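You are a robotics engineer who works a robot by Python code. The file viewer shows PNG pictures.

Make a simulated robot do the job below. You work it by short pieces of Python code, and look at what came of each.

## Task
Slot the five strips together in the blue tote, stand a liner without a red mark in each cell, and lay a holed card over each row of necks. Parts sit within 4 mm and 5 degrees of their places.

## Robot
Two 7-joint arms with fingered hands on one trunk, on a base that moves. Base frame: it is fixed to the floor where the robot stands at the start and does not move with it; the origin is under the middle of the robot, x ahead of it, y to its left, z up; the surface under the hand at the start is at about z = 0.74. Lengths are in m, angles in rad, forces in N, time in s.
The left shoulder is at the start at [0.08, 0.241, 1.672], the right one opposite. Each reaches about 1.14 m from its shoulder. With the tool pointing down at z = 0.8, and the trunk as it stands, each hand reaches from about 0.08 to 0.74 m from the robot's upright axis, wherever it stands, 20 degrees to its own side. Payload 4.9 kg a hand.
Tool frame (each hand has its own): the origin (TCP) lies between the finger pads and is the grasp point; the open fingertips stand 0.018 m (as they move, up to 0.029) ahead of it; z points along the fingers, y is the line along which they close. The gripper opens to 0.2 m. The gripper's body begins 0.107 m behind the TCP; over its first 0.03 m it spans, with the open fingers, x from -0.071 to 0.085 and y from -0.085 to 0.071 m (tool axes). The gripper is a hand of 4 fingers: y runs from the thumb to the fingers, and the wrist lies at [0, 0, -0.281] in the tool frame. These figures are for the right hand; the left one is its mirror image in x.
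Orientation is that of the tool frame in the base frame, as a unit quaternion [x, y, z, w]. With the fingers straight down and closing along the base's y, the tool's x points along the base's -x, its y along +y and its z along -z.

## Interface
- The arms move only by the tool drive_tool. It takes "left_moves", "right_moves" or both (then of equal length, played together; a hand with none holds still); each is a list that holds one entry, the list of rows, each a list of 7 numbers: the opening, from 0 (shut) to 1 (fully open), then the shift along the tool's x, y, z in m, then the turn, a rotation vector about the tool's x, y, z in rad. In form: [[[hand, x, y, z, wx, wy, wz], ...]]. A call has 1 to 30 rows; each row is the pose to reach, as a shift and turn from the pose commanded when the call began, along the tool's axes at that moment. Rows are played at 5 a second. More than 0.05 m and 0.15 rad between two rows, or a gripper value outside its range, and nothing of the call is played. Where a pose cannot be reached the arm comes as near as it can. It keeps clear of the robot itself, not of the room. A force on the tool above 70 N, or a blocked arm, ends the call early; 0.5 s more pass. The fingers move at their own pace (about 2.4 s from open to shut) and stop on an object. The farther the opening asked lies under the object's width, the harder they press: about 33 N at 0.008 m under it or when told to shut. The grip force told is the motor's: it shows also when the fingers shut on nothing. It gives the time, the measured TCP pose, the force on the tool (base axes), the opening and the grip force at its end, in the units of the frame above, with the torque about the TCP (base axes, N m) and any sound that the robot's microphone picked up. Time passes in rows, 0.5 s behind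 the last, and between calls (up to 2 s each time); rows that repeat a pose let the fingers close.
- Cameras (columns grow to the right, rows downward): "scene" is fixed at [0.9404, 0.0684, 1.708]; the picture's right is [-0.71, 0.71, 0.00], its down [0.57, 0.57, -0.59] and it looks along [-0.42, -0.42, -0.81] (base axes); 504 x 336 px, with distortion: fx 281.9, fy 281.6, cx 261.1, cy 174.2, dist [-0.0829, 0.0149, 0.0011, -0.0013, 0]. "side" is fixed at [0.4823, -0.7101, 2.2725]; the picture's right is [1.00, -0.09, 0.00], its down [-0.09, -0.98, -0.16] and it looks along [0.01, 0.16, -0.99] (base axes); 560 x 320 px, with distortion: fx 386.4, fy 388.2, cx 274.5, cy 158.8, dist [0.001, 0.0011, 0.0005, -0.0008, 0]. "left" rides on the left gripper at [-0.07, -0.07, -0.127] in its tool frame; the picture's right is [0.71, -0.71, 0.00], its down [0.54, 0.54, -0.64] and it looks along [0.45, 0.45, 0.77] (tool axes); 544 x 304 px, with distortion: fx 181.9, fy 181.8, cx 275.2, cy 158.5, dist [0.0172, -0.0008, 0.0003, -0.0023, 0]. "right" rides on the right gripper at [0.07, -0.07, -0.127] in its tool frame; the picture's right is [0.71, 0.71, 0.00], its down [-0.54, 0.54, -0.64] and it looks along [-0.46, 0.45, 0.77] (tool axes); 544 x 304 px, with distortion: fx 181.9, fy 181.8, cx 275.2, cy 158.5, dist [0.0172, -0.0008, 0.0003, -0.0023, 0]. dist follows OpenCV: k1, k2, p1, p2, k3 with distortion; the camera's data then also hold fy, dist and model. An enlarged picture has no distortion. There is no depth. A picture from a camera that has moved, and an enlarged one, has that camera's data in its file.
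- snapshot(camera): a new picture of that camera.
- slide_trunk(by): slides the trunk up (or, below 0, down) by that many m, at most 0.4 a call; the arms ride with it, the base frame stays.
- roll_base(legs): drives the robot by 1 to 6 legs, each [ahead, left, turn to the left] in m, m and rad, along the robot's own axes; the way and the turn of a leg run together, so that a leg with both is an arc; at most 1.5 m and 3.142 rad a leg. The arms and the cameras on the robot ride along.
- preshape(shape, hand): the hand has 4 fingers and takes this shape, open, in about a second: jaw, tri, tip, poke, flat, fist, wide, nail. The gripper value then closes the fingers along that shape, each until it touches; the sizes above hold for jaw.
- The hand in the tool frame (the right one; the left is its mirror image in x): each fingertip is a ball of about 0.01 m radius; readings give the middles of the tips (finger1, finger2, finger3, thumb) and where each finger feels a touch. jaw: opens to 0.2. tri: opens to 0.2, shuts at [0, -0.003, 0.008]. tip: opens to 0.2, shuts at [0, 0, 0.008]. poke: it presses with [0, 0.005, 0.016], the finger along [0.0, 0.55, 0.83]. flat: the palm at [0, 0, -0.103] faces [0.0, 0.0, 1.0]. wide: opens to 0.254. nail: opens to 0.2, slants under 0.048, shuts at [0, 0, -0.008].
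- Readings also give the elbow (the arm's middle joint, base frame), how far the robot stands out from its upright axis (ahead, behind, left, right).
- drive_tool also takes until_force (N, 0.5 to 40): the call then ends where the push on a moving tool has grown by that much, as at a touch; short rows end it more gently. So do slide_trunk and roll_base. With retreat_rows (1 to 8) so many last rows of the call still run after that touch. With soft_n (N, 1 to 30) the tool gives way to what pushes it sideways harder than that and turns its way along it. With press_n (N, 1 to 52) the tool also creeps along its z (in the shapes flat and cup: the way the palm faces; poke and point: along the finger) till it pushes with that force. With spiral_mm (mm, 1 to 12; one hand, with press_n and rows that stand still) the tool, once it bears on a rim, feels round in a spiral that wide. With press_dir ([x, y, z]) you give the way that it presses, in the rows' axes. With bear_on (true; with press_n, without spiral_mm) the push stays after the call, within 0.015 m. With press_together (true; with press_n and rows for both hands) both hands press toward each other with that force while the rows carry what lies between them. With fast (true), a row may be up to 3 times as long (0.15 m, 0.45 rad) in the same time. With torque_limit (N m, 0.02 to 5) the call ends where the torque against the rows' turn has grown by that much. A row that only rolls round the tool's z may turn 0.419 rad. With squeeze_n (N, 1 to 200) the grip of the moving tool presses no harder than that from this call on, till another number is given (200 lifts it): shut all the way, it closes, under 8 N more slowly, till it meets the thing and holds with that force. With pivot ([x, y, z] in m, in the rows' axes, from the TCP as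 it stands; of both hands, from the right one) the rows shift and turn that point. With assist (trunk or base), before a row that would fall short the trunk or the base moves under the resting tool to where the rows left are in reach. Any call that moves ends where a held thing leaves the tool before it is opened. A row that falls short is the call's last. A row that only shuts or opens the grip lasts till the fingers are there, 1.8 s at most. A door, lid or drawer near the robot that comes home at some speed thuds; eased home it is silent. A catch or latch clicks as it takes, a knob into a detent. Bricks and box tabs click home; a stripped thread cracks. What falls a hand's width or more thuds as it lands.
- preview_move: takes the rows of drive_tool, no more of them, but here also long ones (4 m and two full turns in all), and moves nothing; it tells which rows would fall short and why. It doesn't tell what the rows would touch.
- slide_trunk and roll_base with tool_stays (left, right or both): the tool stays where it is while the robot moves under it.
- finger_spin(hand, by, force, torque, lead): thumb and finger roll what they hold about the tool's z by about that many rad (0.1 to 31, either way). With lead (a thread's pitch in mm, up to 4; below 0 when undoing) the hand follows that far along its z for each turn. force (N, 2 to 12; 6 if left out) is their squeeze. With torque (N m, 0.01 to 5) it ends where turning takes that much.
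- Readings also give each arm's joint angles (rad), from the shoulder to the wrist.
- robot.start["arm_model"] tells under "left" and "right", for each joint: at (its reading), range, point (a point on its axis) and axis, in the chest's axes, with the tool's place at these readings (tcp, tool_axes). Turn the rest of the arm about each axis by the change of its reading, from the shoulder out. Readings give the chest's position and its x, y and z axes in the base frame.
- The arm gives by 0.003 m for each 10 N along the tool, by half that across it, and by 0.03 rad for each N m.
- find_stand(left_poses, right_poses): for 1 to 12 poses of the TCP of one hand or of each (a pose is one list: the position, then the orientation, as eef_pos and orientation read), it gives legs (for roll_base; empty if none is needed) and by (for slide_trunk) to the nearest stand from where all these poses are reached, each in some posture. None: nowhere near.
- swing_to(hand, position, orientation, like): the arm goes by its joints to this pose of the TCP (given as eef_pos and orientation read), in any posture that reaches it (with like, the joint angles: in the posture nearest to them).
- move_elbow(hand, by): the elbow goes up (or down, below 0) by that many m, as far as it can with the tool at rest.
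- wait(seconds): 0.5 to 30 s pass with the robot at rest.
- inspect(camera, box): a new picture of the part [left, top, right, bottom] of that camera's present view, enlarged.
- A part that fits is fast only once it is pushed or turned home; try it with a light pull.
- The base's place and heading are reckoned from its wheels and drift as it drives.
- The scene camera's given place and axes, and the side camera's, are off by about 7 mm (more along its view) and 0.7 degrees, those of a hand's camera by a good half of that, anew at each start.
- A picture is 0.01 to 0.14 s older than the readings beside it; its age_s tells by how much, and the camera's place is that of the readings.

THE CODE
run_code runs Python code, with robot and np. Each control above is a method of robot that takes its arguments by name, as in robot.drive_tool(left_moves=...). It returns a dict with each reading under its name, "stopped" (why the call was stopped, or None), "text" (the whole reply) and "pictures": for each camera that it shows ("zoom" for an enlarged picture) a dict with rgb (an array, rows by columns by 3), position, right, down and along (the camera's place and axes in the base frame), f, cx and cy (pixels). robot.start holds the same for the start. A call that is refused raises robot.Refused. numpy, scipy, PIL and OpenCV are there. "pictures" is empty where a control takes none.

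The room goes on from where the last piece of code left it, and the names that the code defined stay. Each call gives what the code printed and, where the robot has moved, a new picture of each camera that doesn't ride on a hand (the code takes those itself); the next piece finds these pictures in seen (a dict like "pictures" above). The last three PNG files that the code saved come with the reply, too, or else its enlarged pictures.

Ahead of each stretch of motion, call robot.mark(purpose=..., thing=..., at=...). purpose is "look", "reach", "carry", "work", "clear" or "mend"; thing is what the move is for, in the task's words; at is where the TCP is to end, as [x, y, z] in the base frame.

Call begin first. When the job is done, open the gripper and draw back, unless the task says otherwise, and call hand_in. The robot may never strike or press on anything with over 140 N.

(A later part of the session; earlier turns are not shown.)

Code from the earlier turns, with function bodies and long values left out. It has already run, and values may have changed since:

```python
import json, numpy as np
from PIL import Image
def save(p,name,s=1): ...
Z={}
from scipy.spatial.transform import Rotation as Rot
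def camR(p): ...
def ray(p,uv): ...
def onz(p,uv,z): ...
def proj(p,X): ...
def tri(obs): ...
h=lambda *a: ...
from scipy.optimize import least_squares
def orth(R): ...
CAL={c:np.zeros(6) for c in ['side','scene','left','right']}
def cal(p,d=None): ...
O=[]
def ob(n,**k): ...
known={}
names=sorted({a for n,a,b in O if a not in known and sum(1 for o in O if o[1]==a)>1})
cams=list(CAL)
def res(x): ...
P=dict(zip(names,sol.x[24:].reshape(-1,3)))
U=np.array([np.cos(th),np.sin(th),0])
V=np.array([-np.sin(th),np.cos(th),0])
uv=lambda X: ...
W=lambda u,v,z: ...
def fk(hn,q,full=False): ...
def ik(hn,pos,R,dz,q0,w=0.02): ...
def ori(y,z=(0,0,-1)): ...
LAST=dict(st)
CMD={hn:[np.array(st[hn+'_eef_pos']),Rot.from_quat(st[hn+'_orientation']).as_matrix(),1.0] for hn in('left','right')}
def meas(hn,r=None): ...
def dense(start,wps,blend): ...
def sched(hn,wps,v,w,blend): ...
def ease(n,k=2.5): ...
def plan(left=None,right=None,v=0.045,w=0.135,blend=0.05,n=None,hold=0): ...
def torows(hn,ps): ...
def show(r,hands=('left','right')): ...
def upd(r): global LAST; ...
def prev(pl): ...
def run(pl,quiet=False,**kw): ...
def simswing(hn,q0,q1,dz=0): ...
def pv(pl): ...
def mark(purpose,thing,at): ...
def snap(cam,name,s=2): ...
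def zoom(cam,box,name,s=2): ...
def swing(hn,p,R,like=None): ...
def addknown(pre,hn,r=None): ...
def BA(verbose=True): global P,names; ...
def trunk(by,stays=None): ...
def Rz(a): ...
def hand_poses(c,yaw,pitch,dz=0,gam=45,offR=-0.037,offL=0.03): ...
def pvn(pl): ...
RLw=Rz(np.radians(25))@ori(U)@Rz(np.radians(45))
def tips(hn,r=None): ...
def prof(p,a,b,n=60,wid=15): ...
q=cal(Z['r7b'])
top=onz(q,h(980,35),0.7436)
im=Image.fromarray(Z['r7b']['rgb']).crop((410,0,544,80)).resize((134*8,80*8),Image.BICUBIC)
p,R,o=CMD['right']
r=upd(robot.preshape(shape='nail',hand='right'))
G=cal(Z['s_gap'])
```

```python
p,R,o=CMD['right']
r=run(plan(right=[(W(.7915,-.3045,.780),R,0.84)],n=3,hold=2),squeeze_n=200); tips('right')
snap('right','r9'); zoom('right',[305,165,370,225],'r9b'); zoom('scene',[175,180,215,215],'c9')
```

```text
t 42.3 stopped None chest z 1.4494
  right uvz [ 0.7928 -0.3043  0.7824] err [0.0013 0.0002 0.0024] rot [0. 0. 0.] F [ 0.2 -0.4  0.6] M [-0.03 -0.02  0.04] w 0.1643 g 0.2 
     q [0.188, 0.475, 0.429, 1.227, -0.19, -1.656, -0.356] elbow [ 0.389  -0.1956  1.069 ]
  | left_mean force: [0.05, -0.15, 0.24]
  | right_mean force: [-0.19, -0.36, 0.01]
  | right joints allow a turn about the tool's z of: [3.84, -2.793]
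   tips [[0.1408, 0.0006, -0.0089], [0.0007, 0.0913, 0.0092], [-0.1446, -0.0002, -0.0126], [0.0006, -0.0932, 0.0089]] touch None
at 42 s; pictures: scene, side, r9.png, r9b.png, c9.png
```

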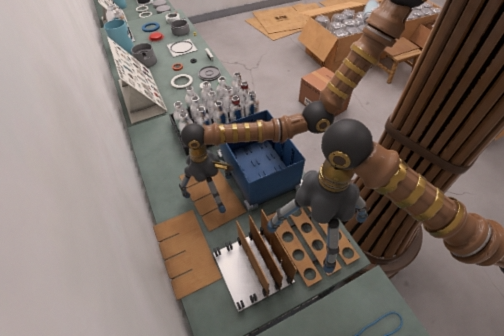

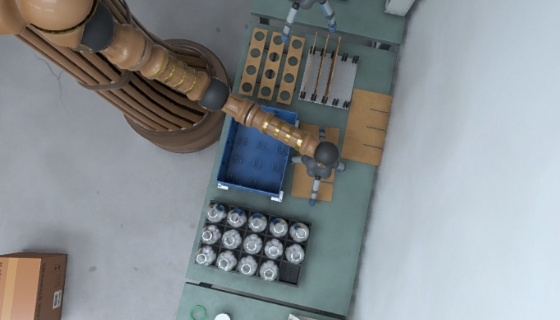

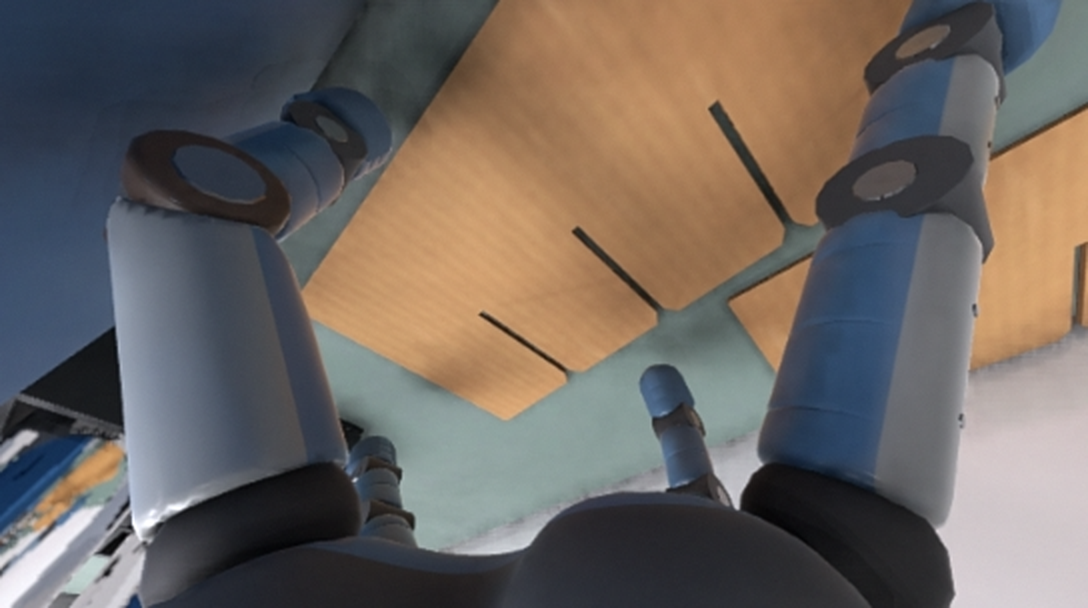

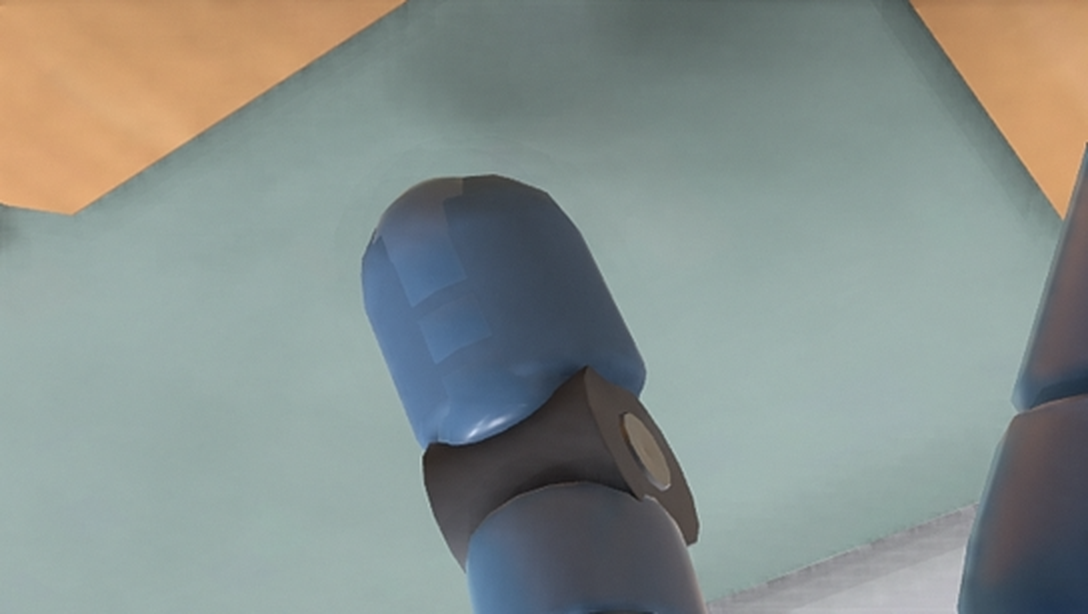

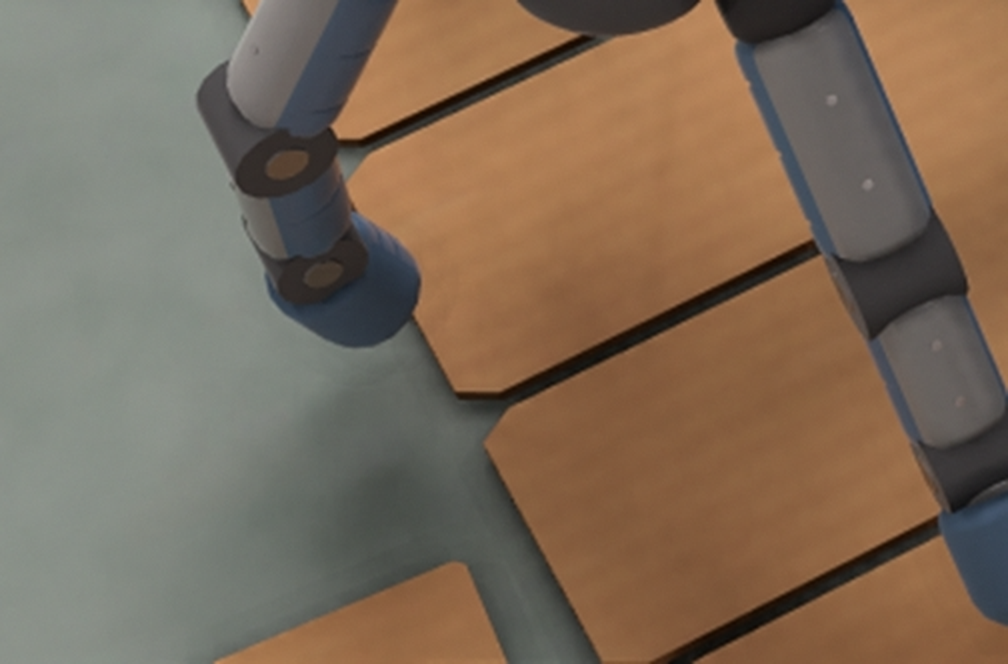

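```python
p=CMD['right'][0].copy()-0.002*U
ps=[[p+[0,0,-d],CMD['right'][1],0.84] for d in (0.004,0.008,0.012,0.015,0.018,0.020,0.022,0.024,0.026,0.028,0.030)]
r=run({'right':ps},until_force=3.0); tips('right')
```

```text
t 44.7 stopped stopped in row 10 (right hand): the force on the tool changed by as much as was asked; the commanded pose now lies on the row's line, as far along as the tool got chest z 1.4494
  right uvz [ 0.7905 -0.303   0.7575] err [0. 0. 0.] rot [0. 0. 0.] F [0.6 0.9 1. ] M [ 0.02 -0.06  0.  ] w 0.1676 g 0.0 
     q [0.195, 0.469, 0.429, 1.178, -0.187, -1.6, -0.353] elbow [ 0.3859 -0.198   1.07  ]
  | right_touch: [-, [0.0001, 0.098, 0.018], -, [-0.0002, -0.0975, 0.0186]]
  | right joints allow a turn about the tool's z of: [3.665, -2.793]
  | stopped in row 10 (right hand): the force on the tool changed by as much as was asked; the commanded pose now lies on the row's line, as far along as the tool got
   tips [[0.1464, 0.0006, -0.0139], [0.0002, 0.0927, 0.0089], [-0.146, 0.0007, -0.013], [0.0, -0.094, 0.0081]] touch [None, [0.0001, 0.098, 0.018], None, [-0.0002, -0.0975, 0.0186]]
at 45 s; pictures: scene, side
```

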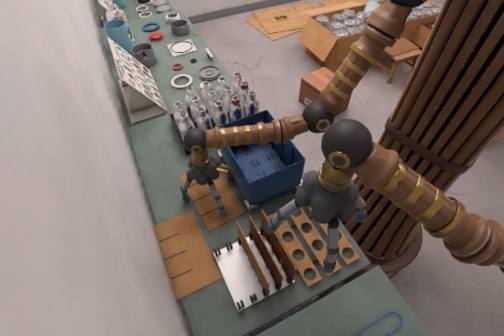

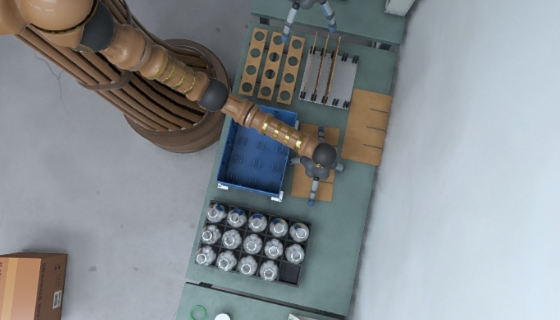

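```python
Cc=cal(Z['s_crate'])
for q in [(260,32),(941,188),(852,618),(153,455)]: print('crate rim',uv(onz(Cc,h(*q),0.80)))
Ct=cal(Z['s_tote'])
for q in [(787,148),(775,211),(697,556),(686,616)]: print('bracket',uv(onz(Ct,h(*q),0.752)))
mark('work','near long strip',W(.786,-.240,.758))
p,R,_=CMD['right']
r=run({'right':[[p,R,o] for o in (0.80,0.76,0.74,0.74,0.74,0.74)]},press_n=3,squeeze_n=5); tips('right')
if 0.147<r['right_width']<0.158:
    p,R,_=CMD['right']
    r=run(plan(right=[(W(.786,-.240,p[2]),Rz(np.radians(-1.0))@ori(U),0.74)],v=0.012),press_n=3); tips('right')
snap('right','r10'); zoom('side',[270,85,400,210],'s10')
```

```text
crate rim [ 0.4242 -0.5251  0.8   ]
crate rim [ 0.8179 -0.5249  0.8   ]
crate rim [ 0.8187 -0.7632  0.8   ]
crate rim [ 0.4236 -0.7638  0.8   ]
bracket [ 0.6881 -0.1366  0.752 ]
bracket [ 0.6895 -0.1823  0.752 ]
bracket [ 0.689 -0.428  0.752]
bracket [ 0.6906 -0.4692  0.752 ]
t 46.8 stopped None chest z 1.4494
  right uvz [ 0.7889 -0.3052  0.7601] err [0. 0. 0.] rot [0. 0. 0.] F [-0.9 -1.1  3.6] M [-0.02 -0.11  0.03] w 0.1453 g 3.8 
     q [0.194, 0.468, 0.429, 1.183, -0.187, -1.604, -0.353] elbow [ 0.3848 -0.1959  1.069 ]
  | left_mean force: [0.05, -0.05, -0.27]
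  | right_mean force: [-0.23, -0.11, 4.03]
  | right_touch: [-, [-0.0006, 0.0799, 0.017], -, [-0.0001, -0.08, 0.0169]]
  | right joints allow a turn about the tool's z of: [3.665, -2.793]
   tips [[0.1325, -0.0004, -0.0028], [-0.0007, 0.0795, 0.0082], [-0.1317, -0.0001, -0.0032], [0.0007, -0.0819, 0.0084]] touch [None, [-0.0006, 0.0799, 0.017], None, [-0.0001, -0.08, 0.0169]]
at 47 s; pictures: scene, side, r10.png, s10.png
```

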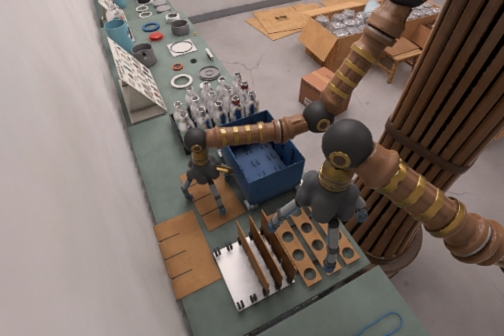

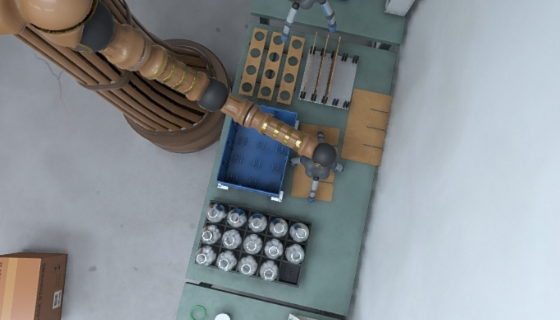

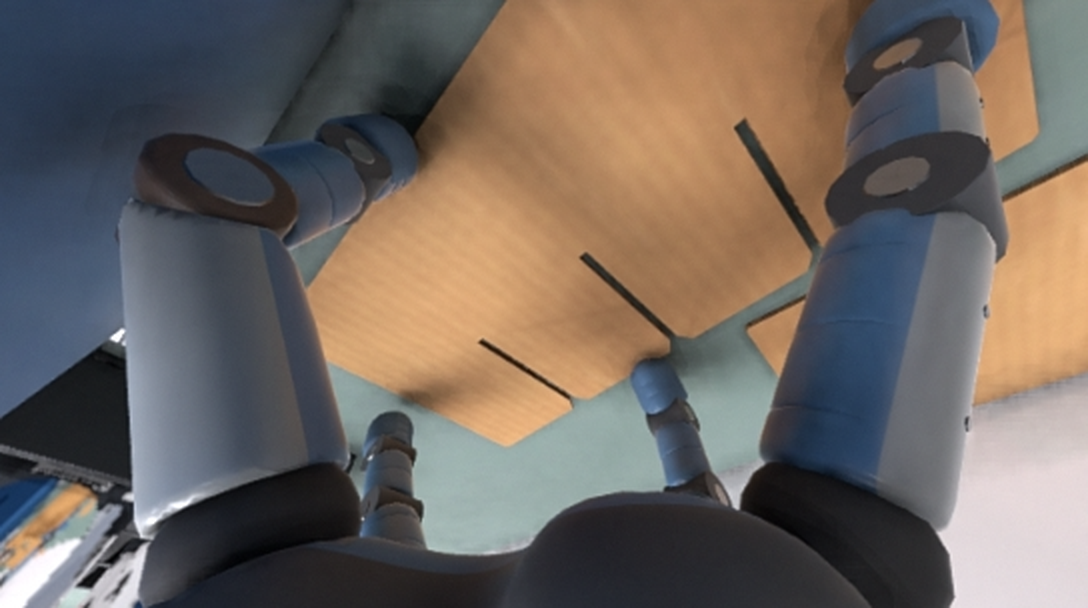

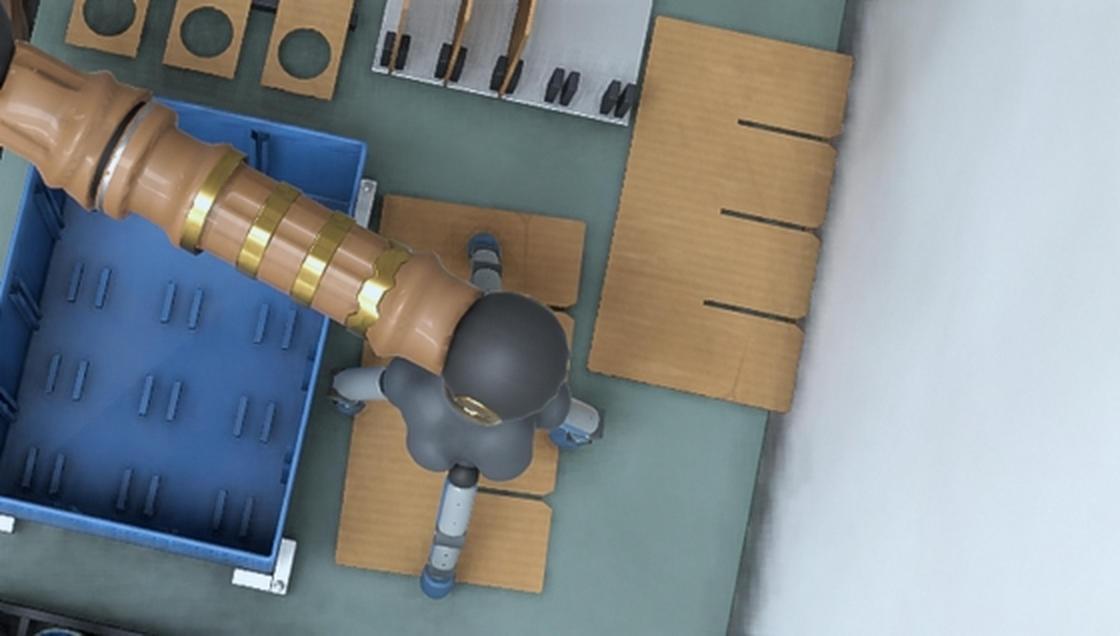

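```python
p,R,_=CMD['right']
r=run(plan(right=[(W(.786,-.240,p[2]),Rz(np.radians(-0.5))@ori(U),0.72)],v=0.012),press_n=4); tips('right')
snap('right','r11'); zoom('side',[270,85,400,210],'s11')
```

```text
t 48.9 stopped None chest z 1.4494
  right uvz [ 0.788  -0.2379  0.7605] err [0. 0. 0.] rot [0. 0. 0.] F [2.  0.3 4.8] M [-0.   -0.05  0.  ] w 0.1423 g 3.1 
     q [0.091, 0.445, 0.424, 1.216, -0.173, -1.618, -0.173] elbow [ 0.3724 -0.1767  1.0621]
  | right_touch: [-, [-0.0025, 0.0818, 0.018], -, [-0.0001, -0.0793, 0.0155]]
  | right joints allow a turn about the tool's z of: [3.665, -2.967]
   tips [[0.1325, -0.0004, -0.0028], [-0.0008, 0.0809, 0.0085], [-0.1379, 0.0001, -0.0055], [-0.0007, -0.0799, 0.0078]] touch [None, [-0.0025, 0.0818, 0.018], None, [-0.0001, -0.0793, 0.0155]]
at 49 s; pictures: scene, side, r11.png, s11.png
```

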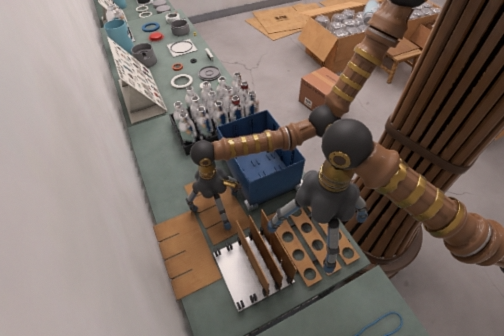

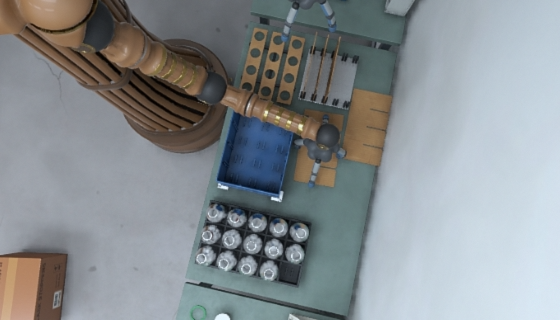

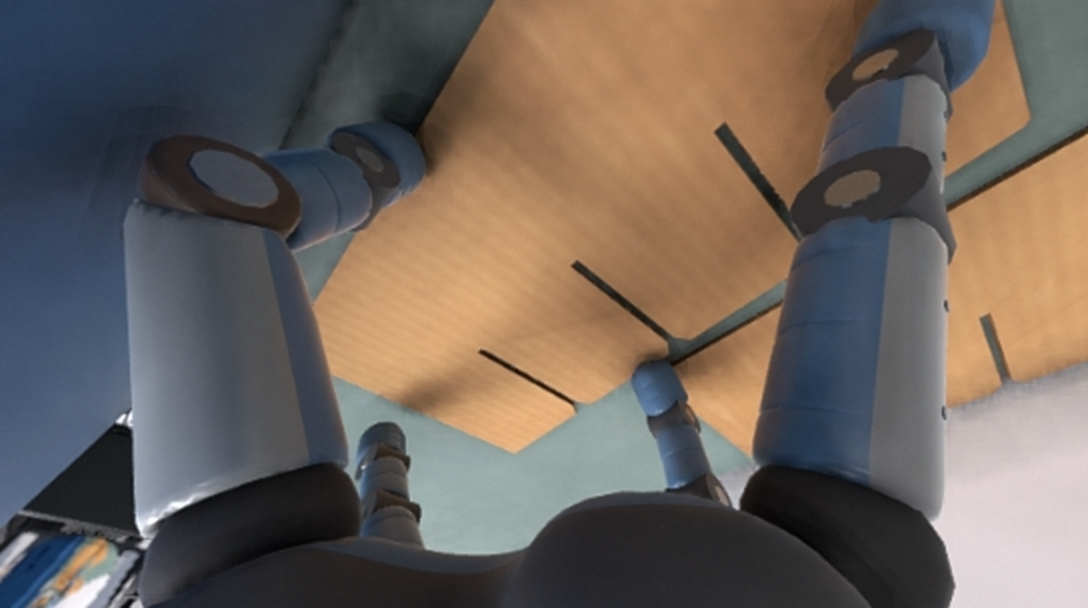

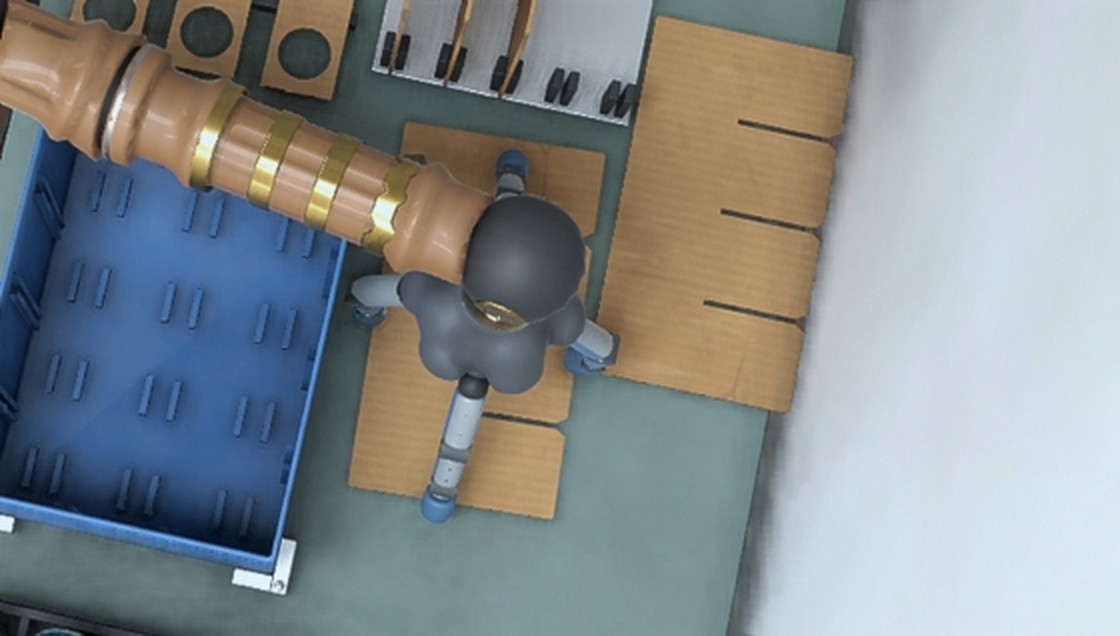

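```python
import inspect as _i
ob('r7',Qs1=(734,116),Qs2=(581,246),Qs3=(480,333),Qfr=(507,440)); ob('r8',Qs1=(695,63),Qs2=(557,199),Qs3=(464,290),Qfr=(496,404)); ob('r9',Qs1=(713,104),Qs2=(574,229),Qs3=(481,313),Qfr=(507,421))
EXTRA=[]
def BA(verbose=False):
    global P,names
    names=sorted({a for n,a,b in O if a not in known and sum(1 for o in O if o[1]==a)>1})
    X0=np.array([P[k] if k in P else tri([(cal(Z[n]),b) for n,a,b in O if a==k])[0] for k in names])
    pics=sorted({o[0] for o in O}); by={n:[(a,b) for m,a,b in O if m==n and (a in names or a in known)] for n in pics}
    def res(x):
        D={c:x[6*i:6*i+6] for i,c in enumerate(cams)}; Q=dict(zip(names,x[24:].reshape(-1,3))); Q.update(known); r=[]
        for n in pics:
            if not by[n]: continue
            e=proj(cal(Z[n],D[Z[n]['cam']]),[Q[a] for a,b in by[n]])-np.array([b for a,b in by[n]])
            r.append((e/np.array([[3.0 if a in known else 0.7] for a,b in by[n]])).ravel())
        for c in cams:
            k=1 if c in('side','scene') else .55
            r+=[D[c][:3]/(0.007*k),D[c][3:]/(np.array([.006,.006,.012])*k)]
        for grp in ([k for k in names if k[0]=='c'],[k for k in names if k[0]=='R']):
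            zc=np.array([Q[k][2] for k in grp]); r.append((zc-zc.mean())/0.0007)
        r.append((np.array([Q[k][2] for k in names if k[0] in 'BNQ' or k.startswith('A_near')])-0.7424)/0.001)
        return np.concatenate(r)
    sol=least_squares(res,np.r_[np.concatenate([CAL[c] for c in cams]),X0.ravel()],loss='soft_l1',x_scale=0.01)
    for i,c in enumerate(cams): CAL[c]=sol.x[6*i:6*i+6]
    P=dict(zip(names,sol.x[24:].reshape(-1,3)))
    sd=np.sqrt(np.diag(np.linalg.inv(sol.jac.T@sol.jac)))
    print(sol.cost,len(sol.fun))
    for i,c in enumerate(cams): print(c,CAL[c],sd[6*i:6*i+6])
    if verbose:
        for i,k in enumerate(names):
            if k[0] not in 'cAN': print(k,uv(P[k]))
BA(True)
for n,pp in (('s11',[(404,122),(606,153),(554,519),(348,487)]),('r11',[(720,127),(574,263),(481,351),(515,453),(1031,120)])):
    print(n,[uv(onz(cal(Z[n]),h(*a),0.7424))[:2] for a in pp])
```

```text
62.50714855135361 526
side [ 0.0123 -0.004   0.0028 -0.0052 -0.0031 -0.0068] [0.0025 0.0024 0.0019 0.0036 0.0038 0.0029]
scene [ 0.0064  0.0052  0.0074 -0.0053 -0.0045 -0.0105] [0.0025 0.0022 0.002  0.0025 0.0027 0.0025]
left [ 0.0001  0.0015 -0.0079  0.0022  0.0009 -0.0015] [0.0028 0.0032 0.0028 0.0021 0.0017 0.0015]
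right [ 0.0017 -0.0042  0.0063  0.0008 -0.001  -0.0004] [0.0016 0.002  0.0021 0.0011 0.001  0.001 ]
B_far_l [1.0419 0.0525 0.7426]
B_far_r [ 1.0439 -0.2437  0.7431]
B_near_l [0.8814 0.0512 0.7416]
B_near_r [ 0.8813 -0.2442  0.7422]
Bslot1 [ 0.9614 -0.0209  0.7425]
Bslot2 [ 0.9621 -0.0961  0.7425]
Bslot3 [ 0.963  -0.1715  0.7422]
Qfr [ 0.8818 -0.4231  0.7424]
Qs1 [ 0.7824 -0.2082  0.7423]
Qs2 [ 0.7886 -0.2827  0.7422]
Qs3 [ 0.7951 -0.3581  0.7423]
R02 [ 0.4746 -0.3423  0.7492]
R03 [ 0.4741 -0.4181  0.7494]
R12 [ 0.4968 -0.3421  0.7492]
R13 [ 0.4961 -0.4178  0.7495]
R20 [ 0.5494 -0.1923  0.7492]
R21 [ 0.5493 -0.2672  0.7493]
R22 [ 0.5496 -0.3423  0.749 ]
R23 [ 0.5499 -0.4181  0.7493]
R30 [ 0.5715 -0.1922  0.7492]
R31 [ 0.5711 -0.2672  0.7493]
R32 [ 0.5715 -0.3422  0.7491]
R33 [ 0.5717 -0.4178  0.7492]
R40 [ 0.6249 -0.1919  0.7492]
R41 [ 0.6246 -0.2672  0.7493]
R42 [ 0.6249 -0.3423  0.7492]
R43 [ 0.6252 -0.418   0.7494]
R50 [ 0.6465 -0.192   0.7492]
R51 [ 0.6465 -0.2671  0.7493]
R52 [ 0.6469 -0.3424  0.7493]
R53 [ 0.6473 -0.4177  0.7492]
rfr [ 0.8748 -0.0439  0.7439]
rnl [0.6653 0.1747 0.7428]
s1l [0.6796 0.1755 0.9033]
s1r [ 0.68   -0.0448  0.9045]
s2l [0.7248 0.1748 0.9046]
s2r [ 0.725  -0.0443  0.9043]
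s3l [0.7696 0.1751 0.9035]
s3r [ 0.7698 -0.0448  0.9047]
tfl [ 0.6733 -0.1515  0.9154]
tfr [ 0.6751 -0.4574  0.9126]
tnr [ 0.4473 -0.4573  0.9142]
s11 [array([ 0.6999, -0.0811]), array([ 0.863 , -0.0701]), array([ 0.8808, -0.3665]), array([ 0.719 , -0.3777])]
r11 [array([ 0.7836, -0.1486]), array([ 0.7881, -0.2226]), array([ 0.7935, -0.297 ]), array([ 0.8777, -0.3638]), array([ 0.8578, -0.0725])]
at 49 s; pictures: none, as the robot has not moved
```

```python
mark('reach','near long strip (slotted edge)',W(.868,-.348,.765))
def tiltw(deg,yaw=0): return Rz(np.radians(yaw))@Rot.from_rotvec(V*np.radians(deg)).as_matrix()@ori(U)
print(uv(tiltw(6)[:,2]))
p,R,_=CMD['right']
CMD['left'][0],CMD['left'][1]=W(.62,.14,1.10),RLw
pl=plan(right=[(p+[0,0,0.022]+0.004*U,R,0.70),(W(.868,-.348,.780),tiltw(6,-3),0.2)],left=[(CMD['left'][0],RLw,0.25)],blend=0.015,n=10,hold=1)
print(pv(pl))
r=run(pl,squeeze_n=200); tips('right'); tips('left')
snap('right','r12'); zoom('scene',[165,140,235,205],'c12'); snap('left','l12')
```

```text
[-0.1045  0.     -0.9945]
every row is in reach
t 52.4 stopped None chest z 1.4493
  left uvz [0.6206 0.1411 1.099 ] err [ 0.0006  0.0011 -0.001 ] rot [-0.0028  0.0001 -0.0007] F [ 0.5  0.4 -0.1] M [-0.02  0.03  0.03] w 0.0492 g 0.0 
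     q [0.264, 1.054, -1.199, 1.726, 1.07, -1.963, 0.602] elbow [0.3601 0.4371 1.2432]
  right uvz [ 0.868  -0.3467  0.7771] err [-0.      0.0013 -0.0029] rot [-0.0003  0.0075 -0.008 ] F [ 0.3 -0.1 -0.9] M [ 0.    0.   -0.02] w 0.0393 g 0.1 
     q [0.394, 0.866, 0.382, 0.513, -0.319, -1.457, -0.215] elbow [ 0.5103 -0.2527  1.1863]
  | left joints allow a turn about the tool's z of: [3.665, -2.443]
  | right joints allow a turn about the tool's z of: [3.316, -2.793]
   tips [[0.1441, 0.0003, -0.0103], [0.0001, 0.0287, -0.0077], [-0.1457, 0.0001, -0.0128], [-0.0012, -0.0307, -0.0075]] touch None
   tips [[-0.0314, 0.0001, 0.0068], [-0.0006, 0.0324, 0.0065], [0.0316, 0.0002, 0.0065], [0.0, -0.0345, 0.0082]] touch None
at 52 s; pictures: scene, side, r12.png, c12.png, l12.png
```

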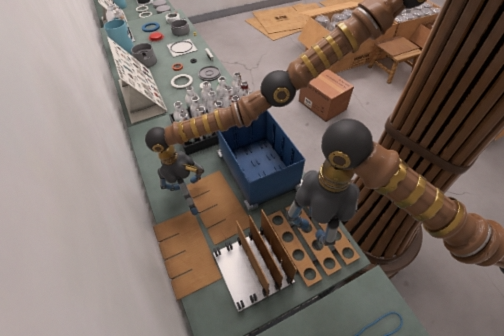

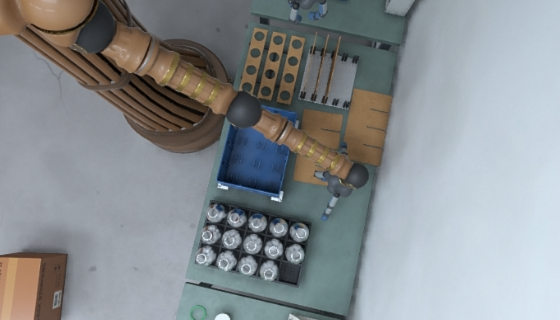

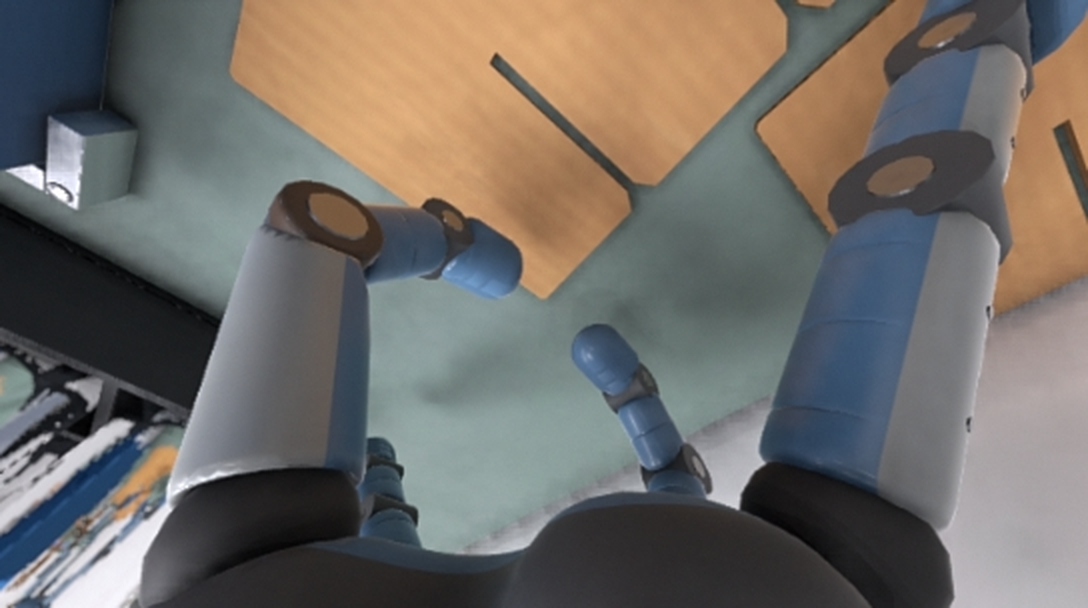

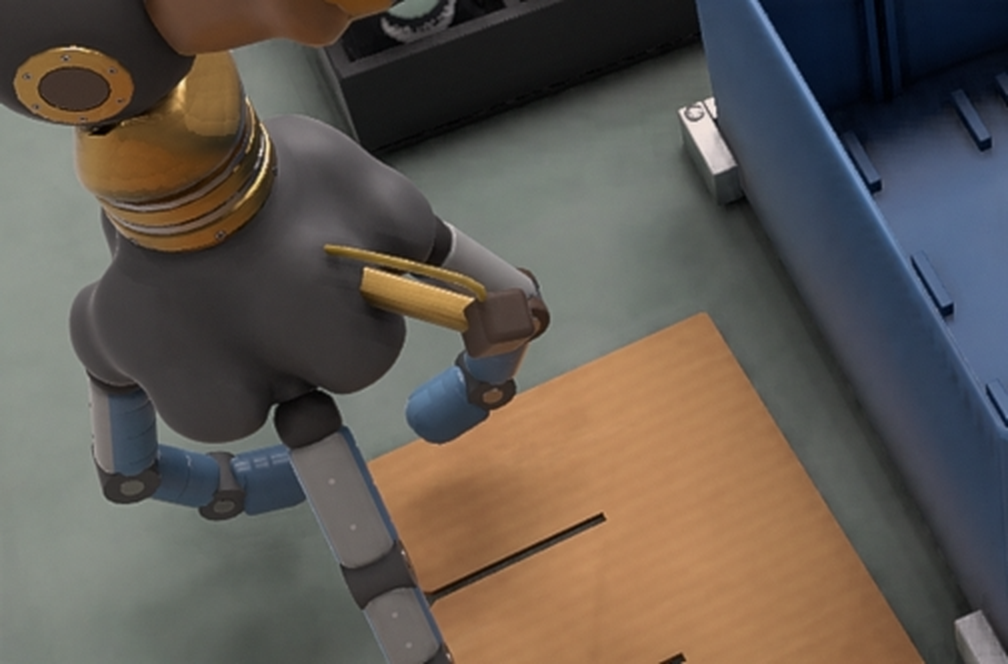

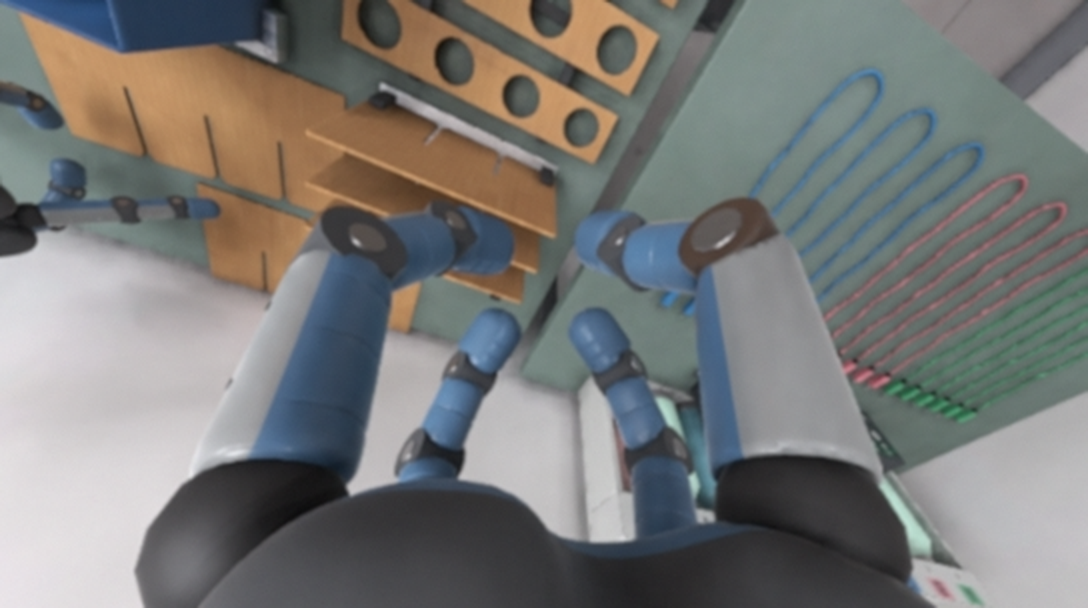

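```python
mark('reach','near long strip (left hand comes over it)',W(.70,-.134,1.10))
PRE=dict(LAST); zoom('right',[100,0,420,170],'r12a',0)
r=upd(robot.roll_base(legs=[[0.054,-0.090,-0.309]],tool_stays='right'))
for hn in CMD: CMD[hn][0],CMD[hn][1]=meas(hn)
show(r); print(r['robot x, y, heading'],r['chest position'])
snap('right','r13'); snap('left','l13')
```

```text
t 55.3 stopped None chest z 1.4498
  left uvz [ 0.7029 -0.1336  1.0996] err [0. 0. 0.] rot [0. 0. 0.] F [ 0.2 -0.5 -0.4] M [0.04 0.01 0.03] w 0.0494 g 0.1 
     q [0.262, 1.056, -1.199, 1.724, 1.07, -1.965, 0.604] elbow [0.5393 0.2296 1.245 ]
  right uvz [ 0.8712 -0.3449  0.7772] err [0. 0. 0.] rot [0. 0. 0.] F [-0.3  0.  -0.4] M [-0.01 -0.    0.  ] w 0.0393 g 0.2 
     q [-0.073, 0.794, 0.309, 0.642, -0.234, -1.522, -0.054] elbow [ 0.4945 -0.3052  1.1633]
[0.0385, -0.0969, -0.306] [0.0498, -0.1023, 1.4498]
at 55 s; pictures: scene, side, r13.png, l13.png
```

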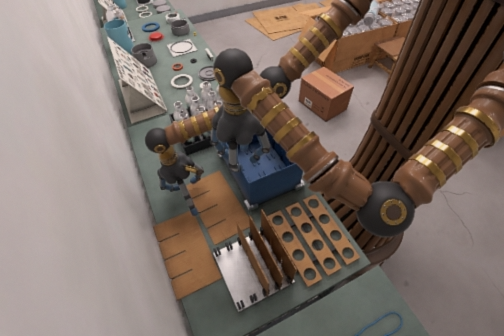

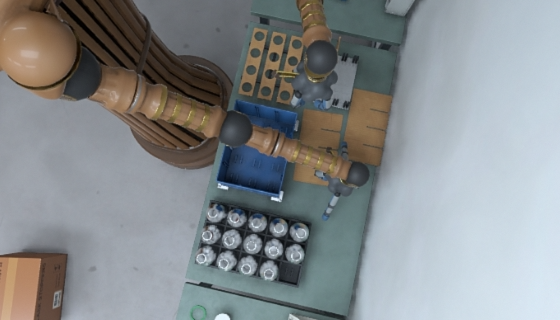

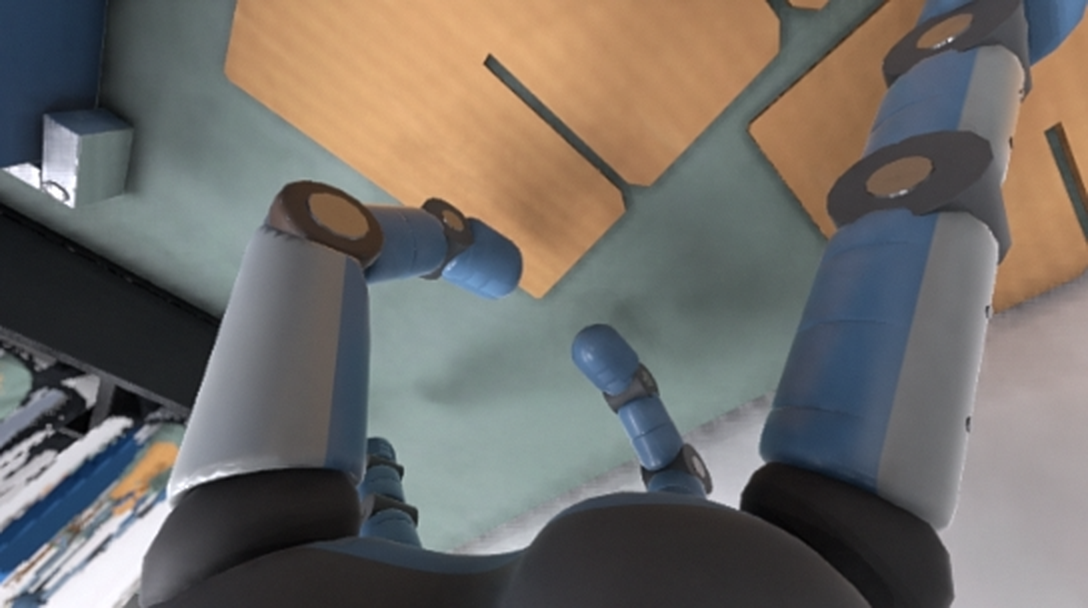

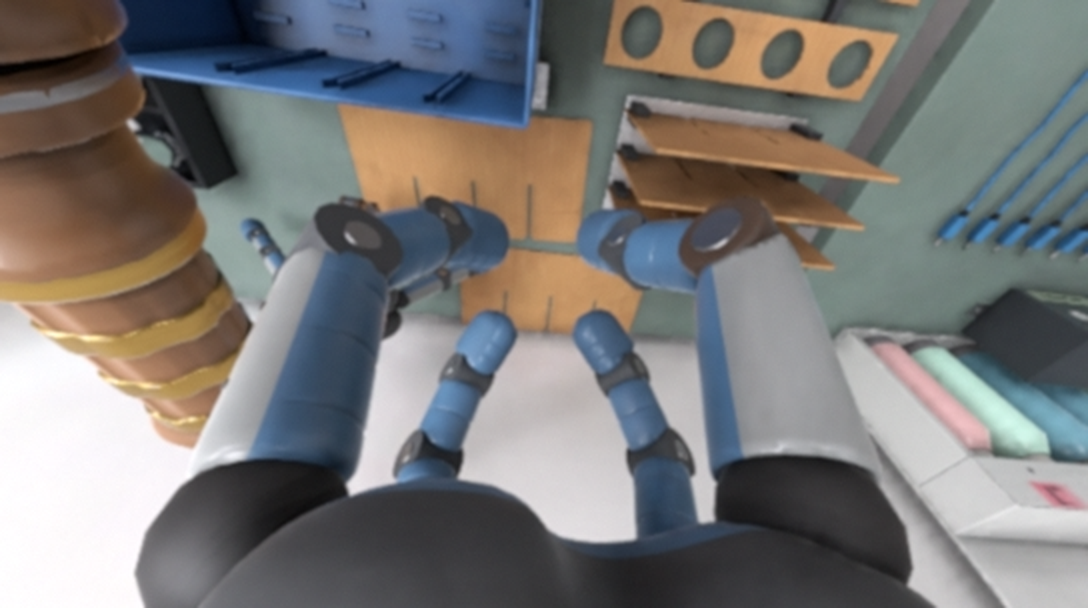

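```python
zoom('left',[60,0,310,110],'l13a'); zoom('left',[285,0,460,140],'l13b'); zoom('right',[100,0,420,170],'r13a')
```

```text
at 55 s; pictures: l13a.png, l13b.png, r13a.png
```

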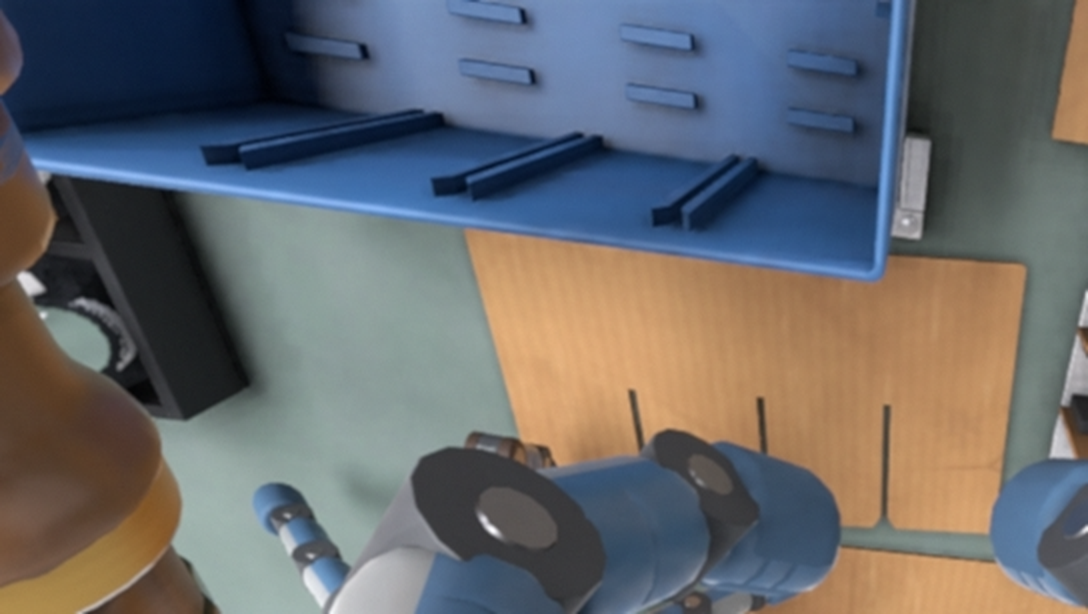

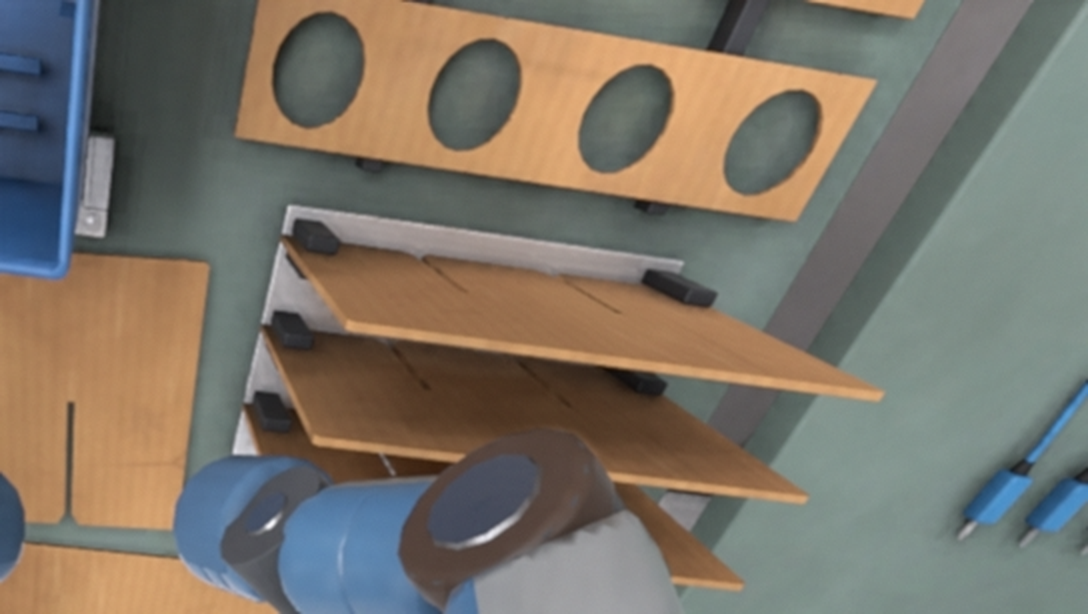

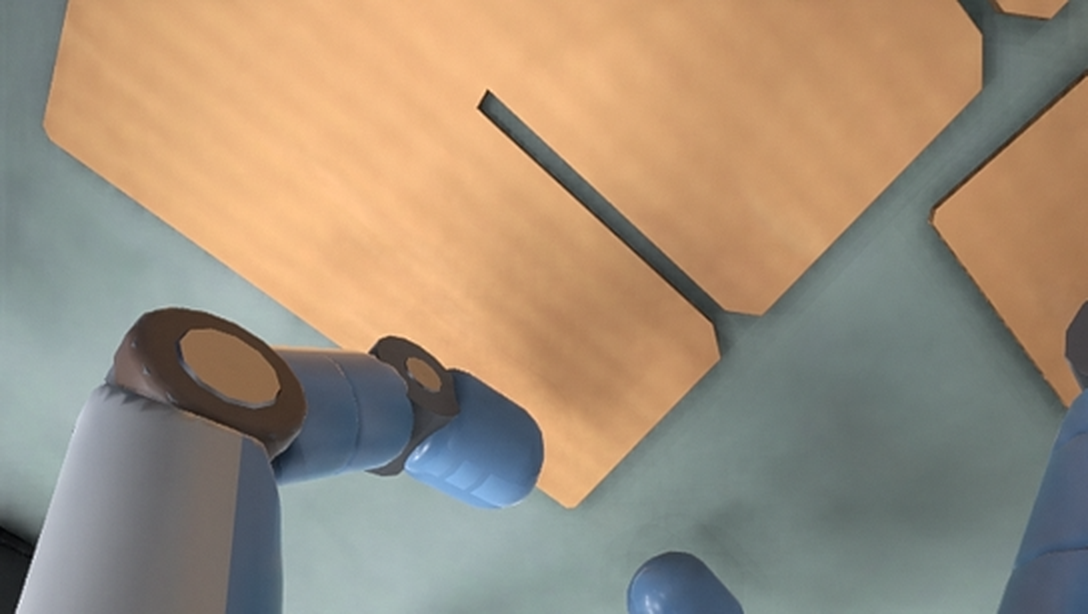

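```python
save(Z['r12a'],'r12a.png',2); save(Z['l12'],'l12.png',2)
```

```text
at 55 s; pictures: r12a.png, l12.png
```

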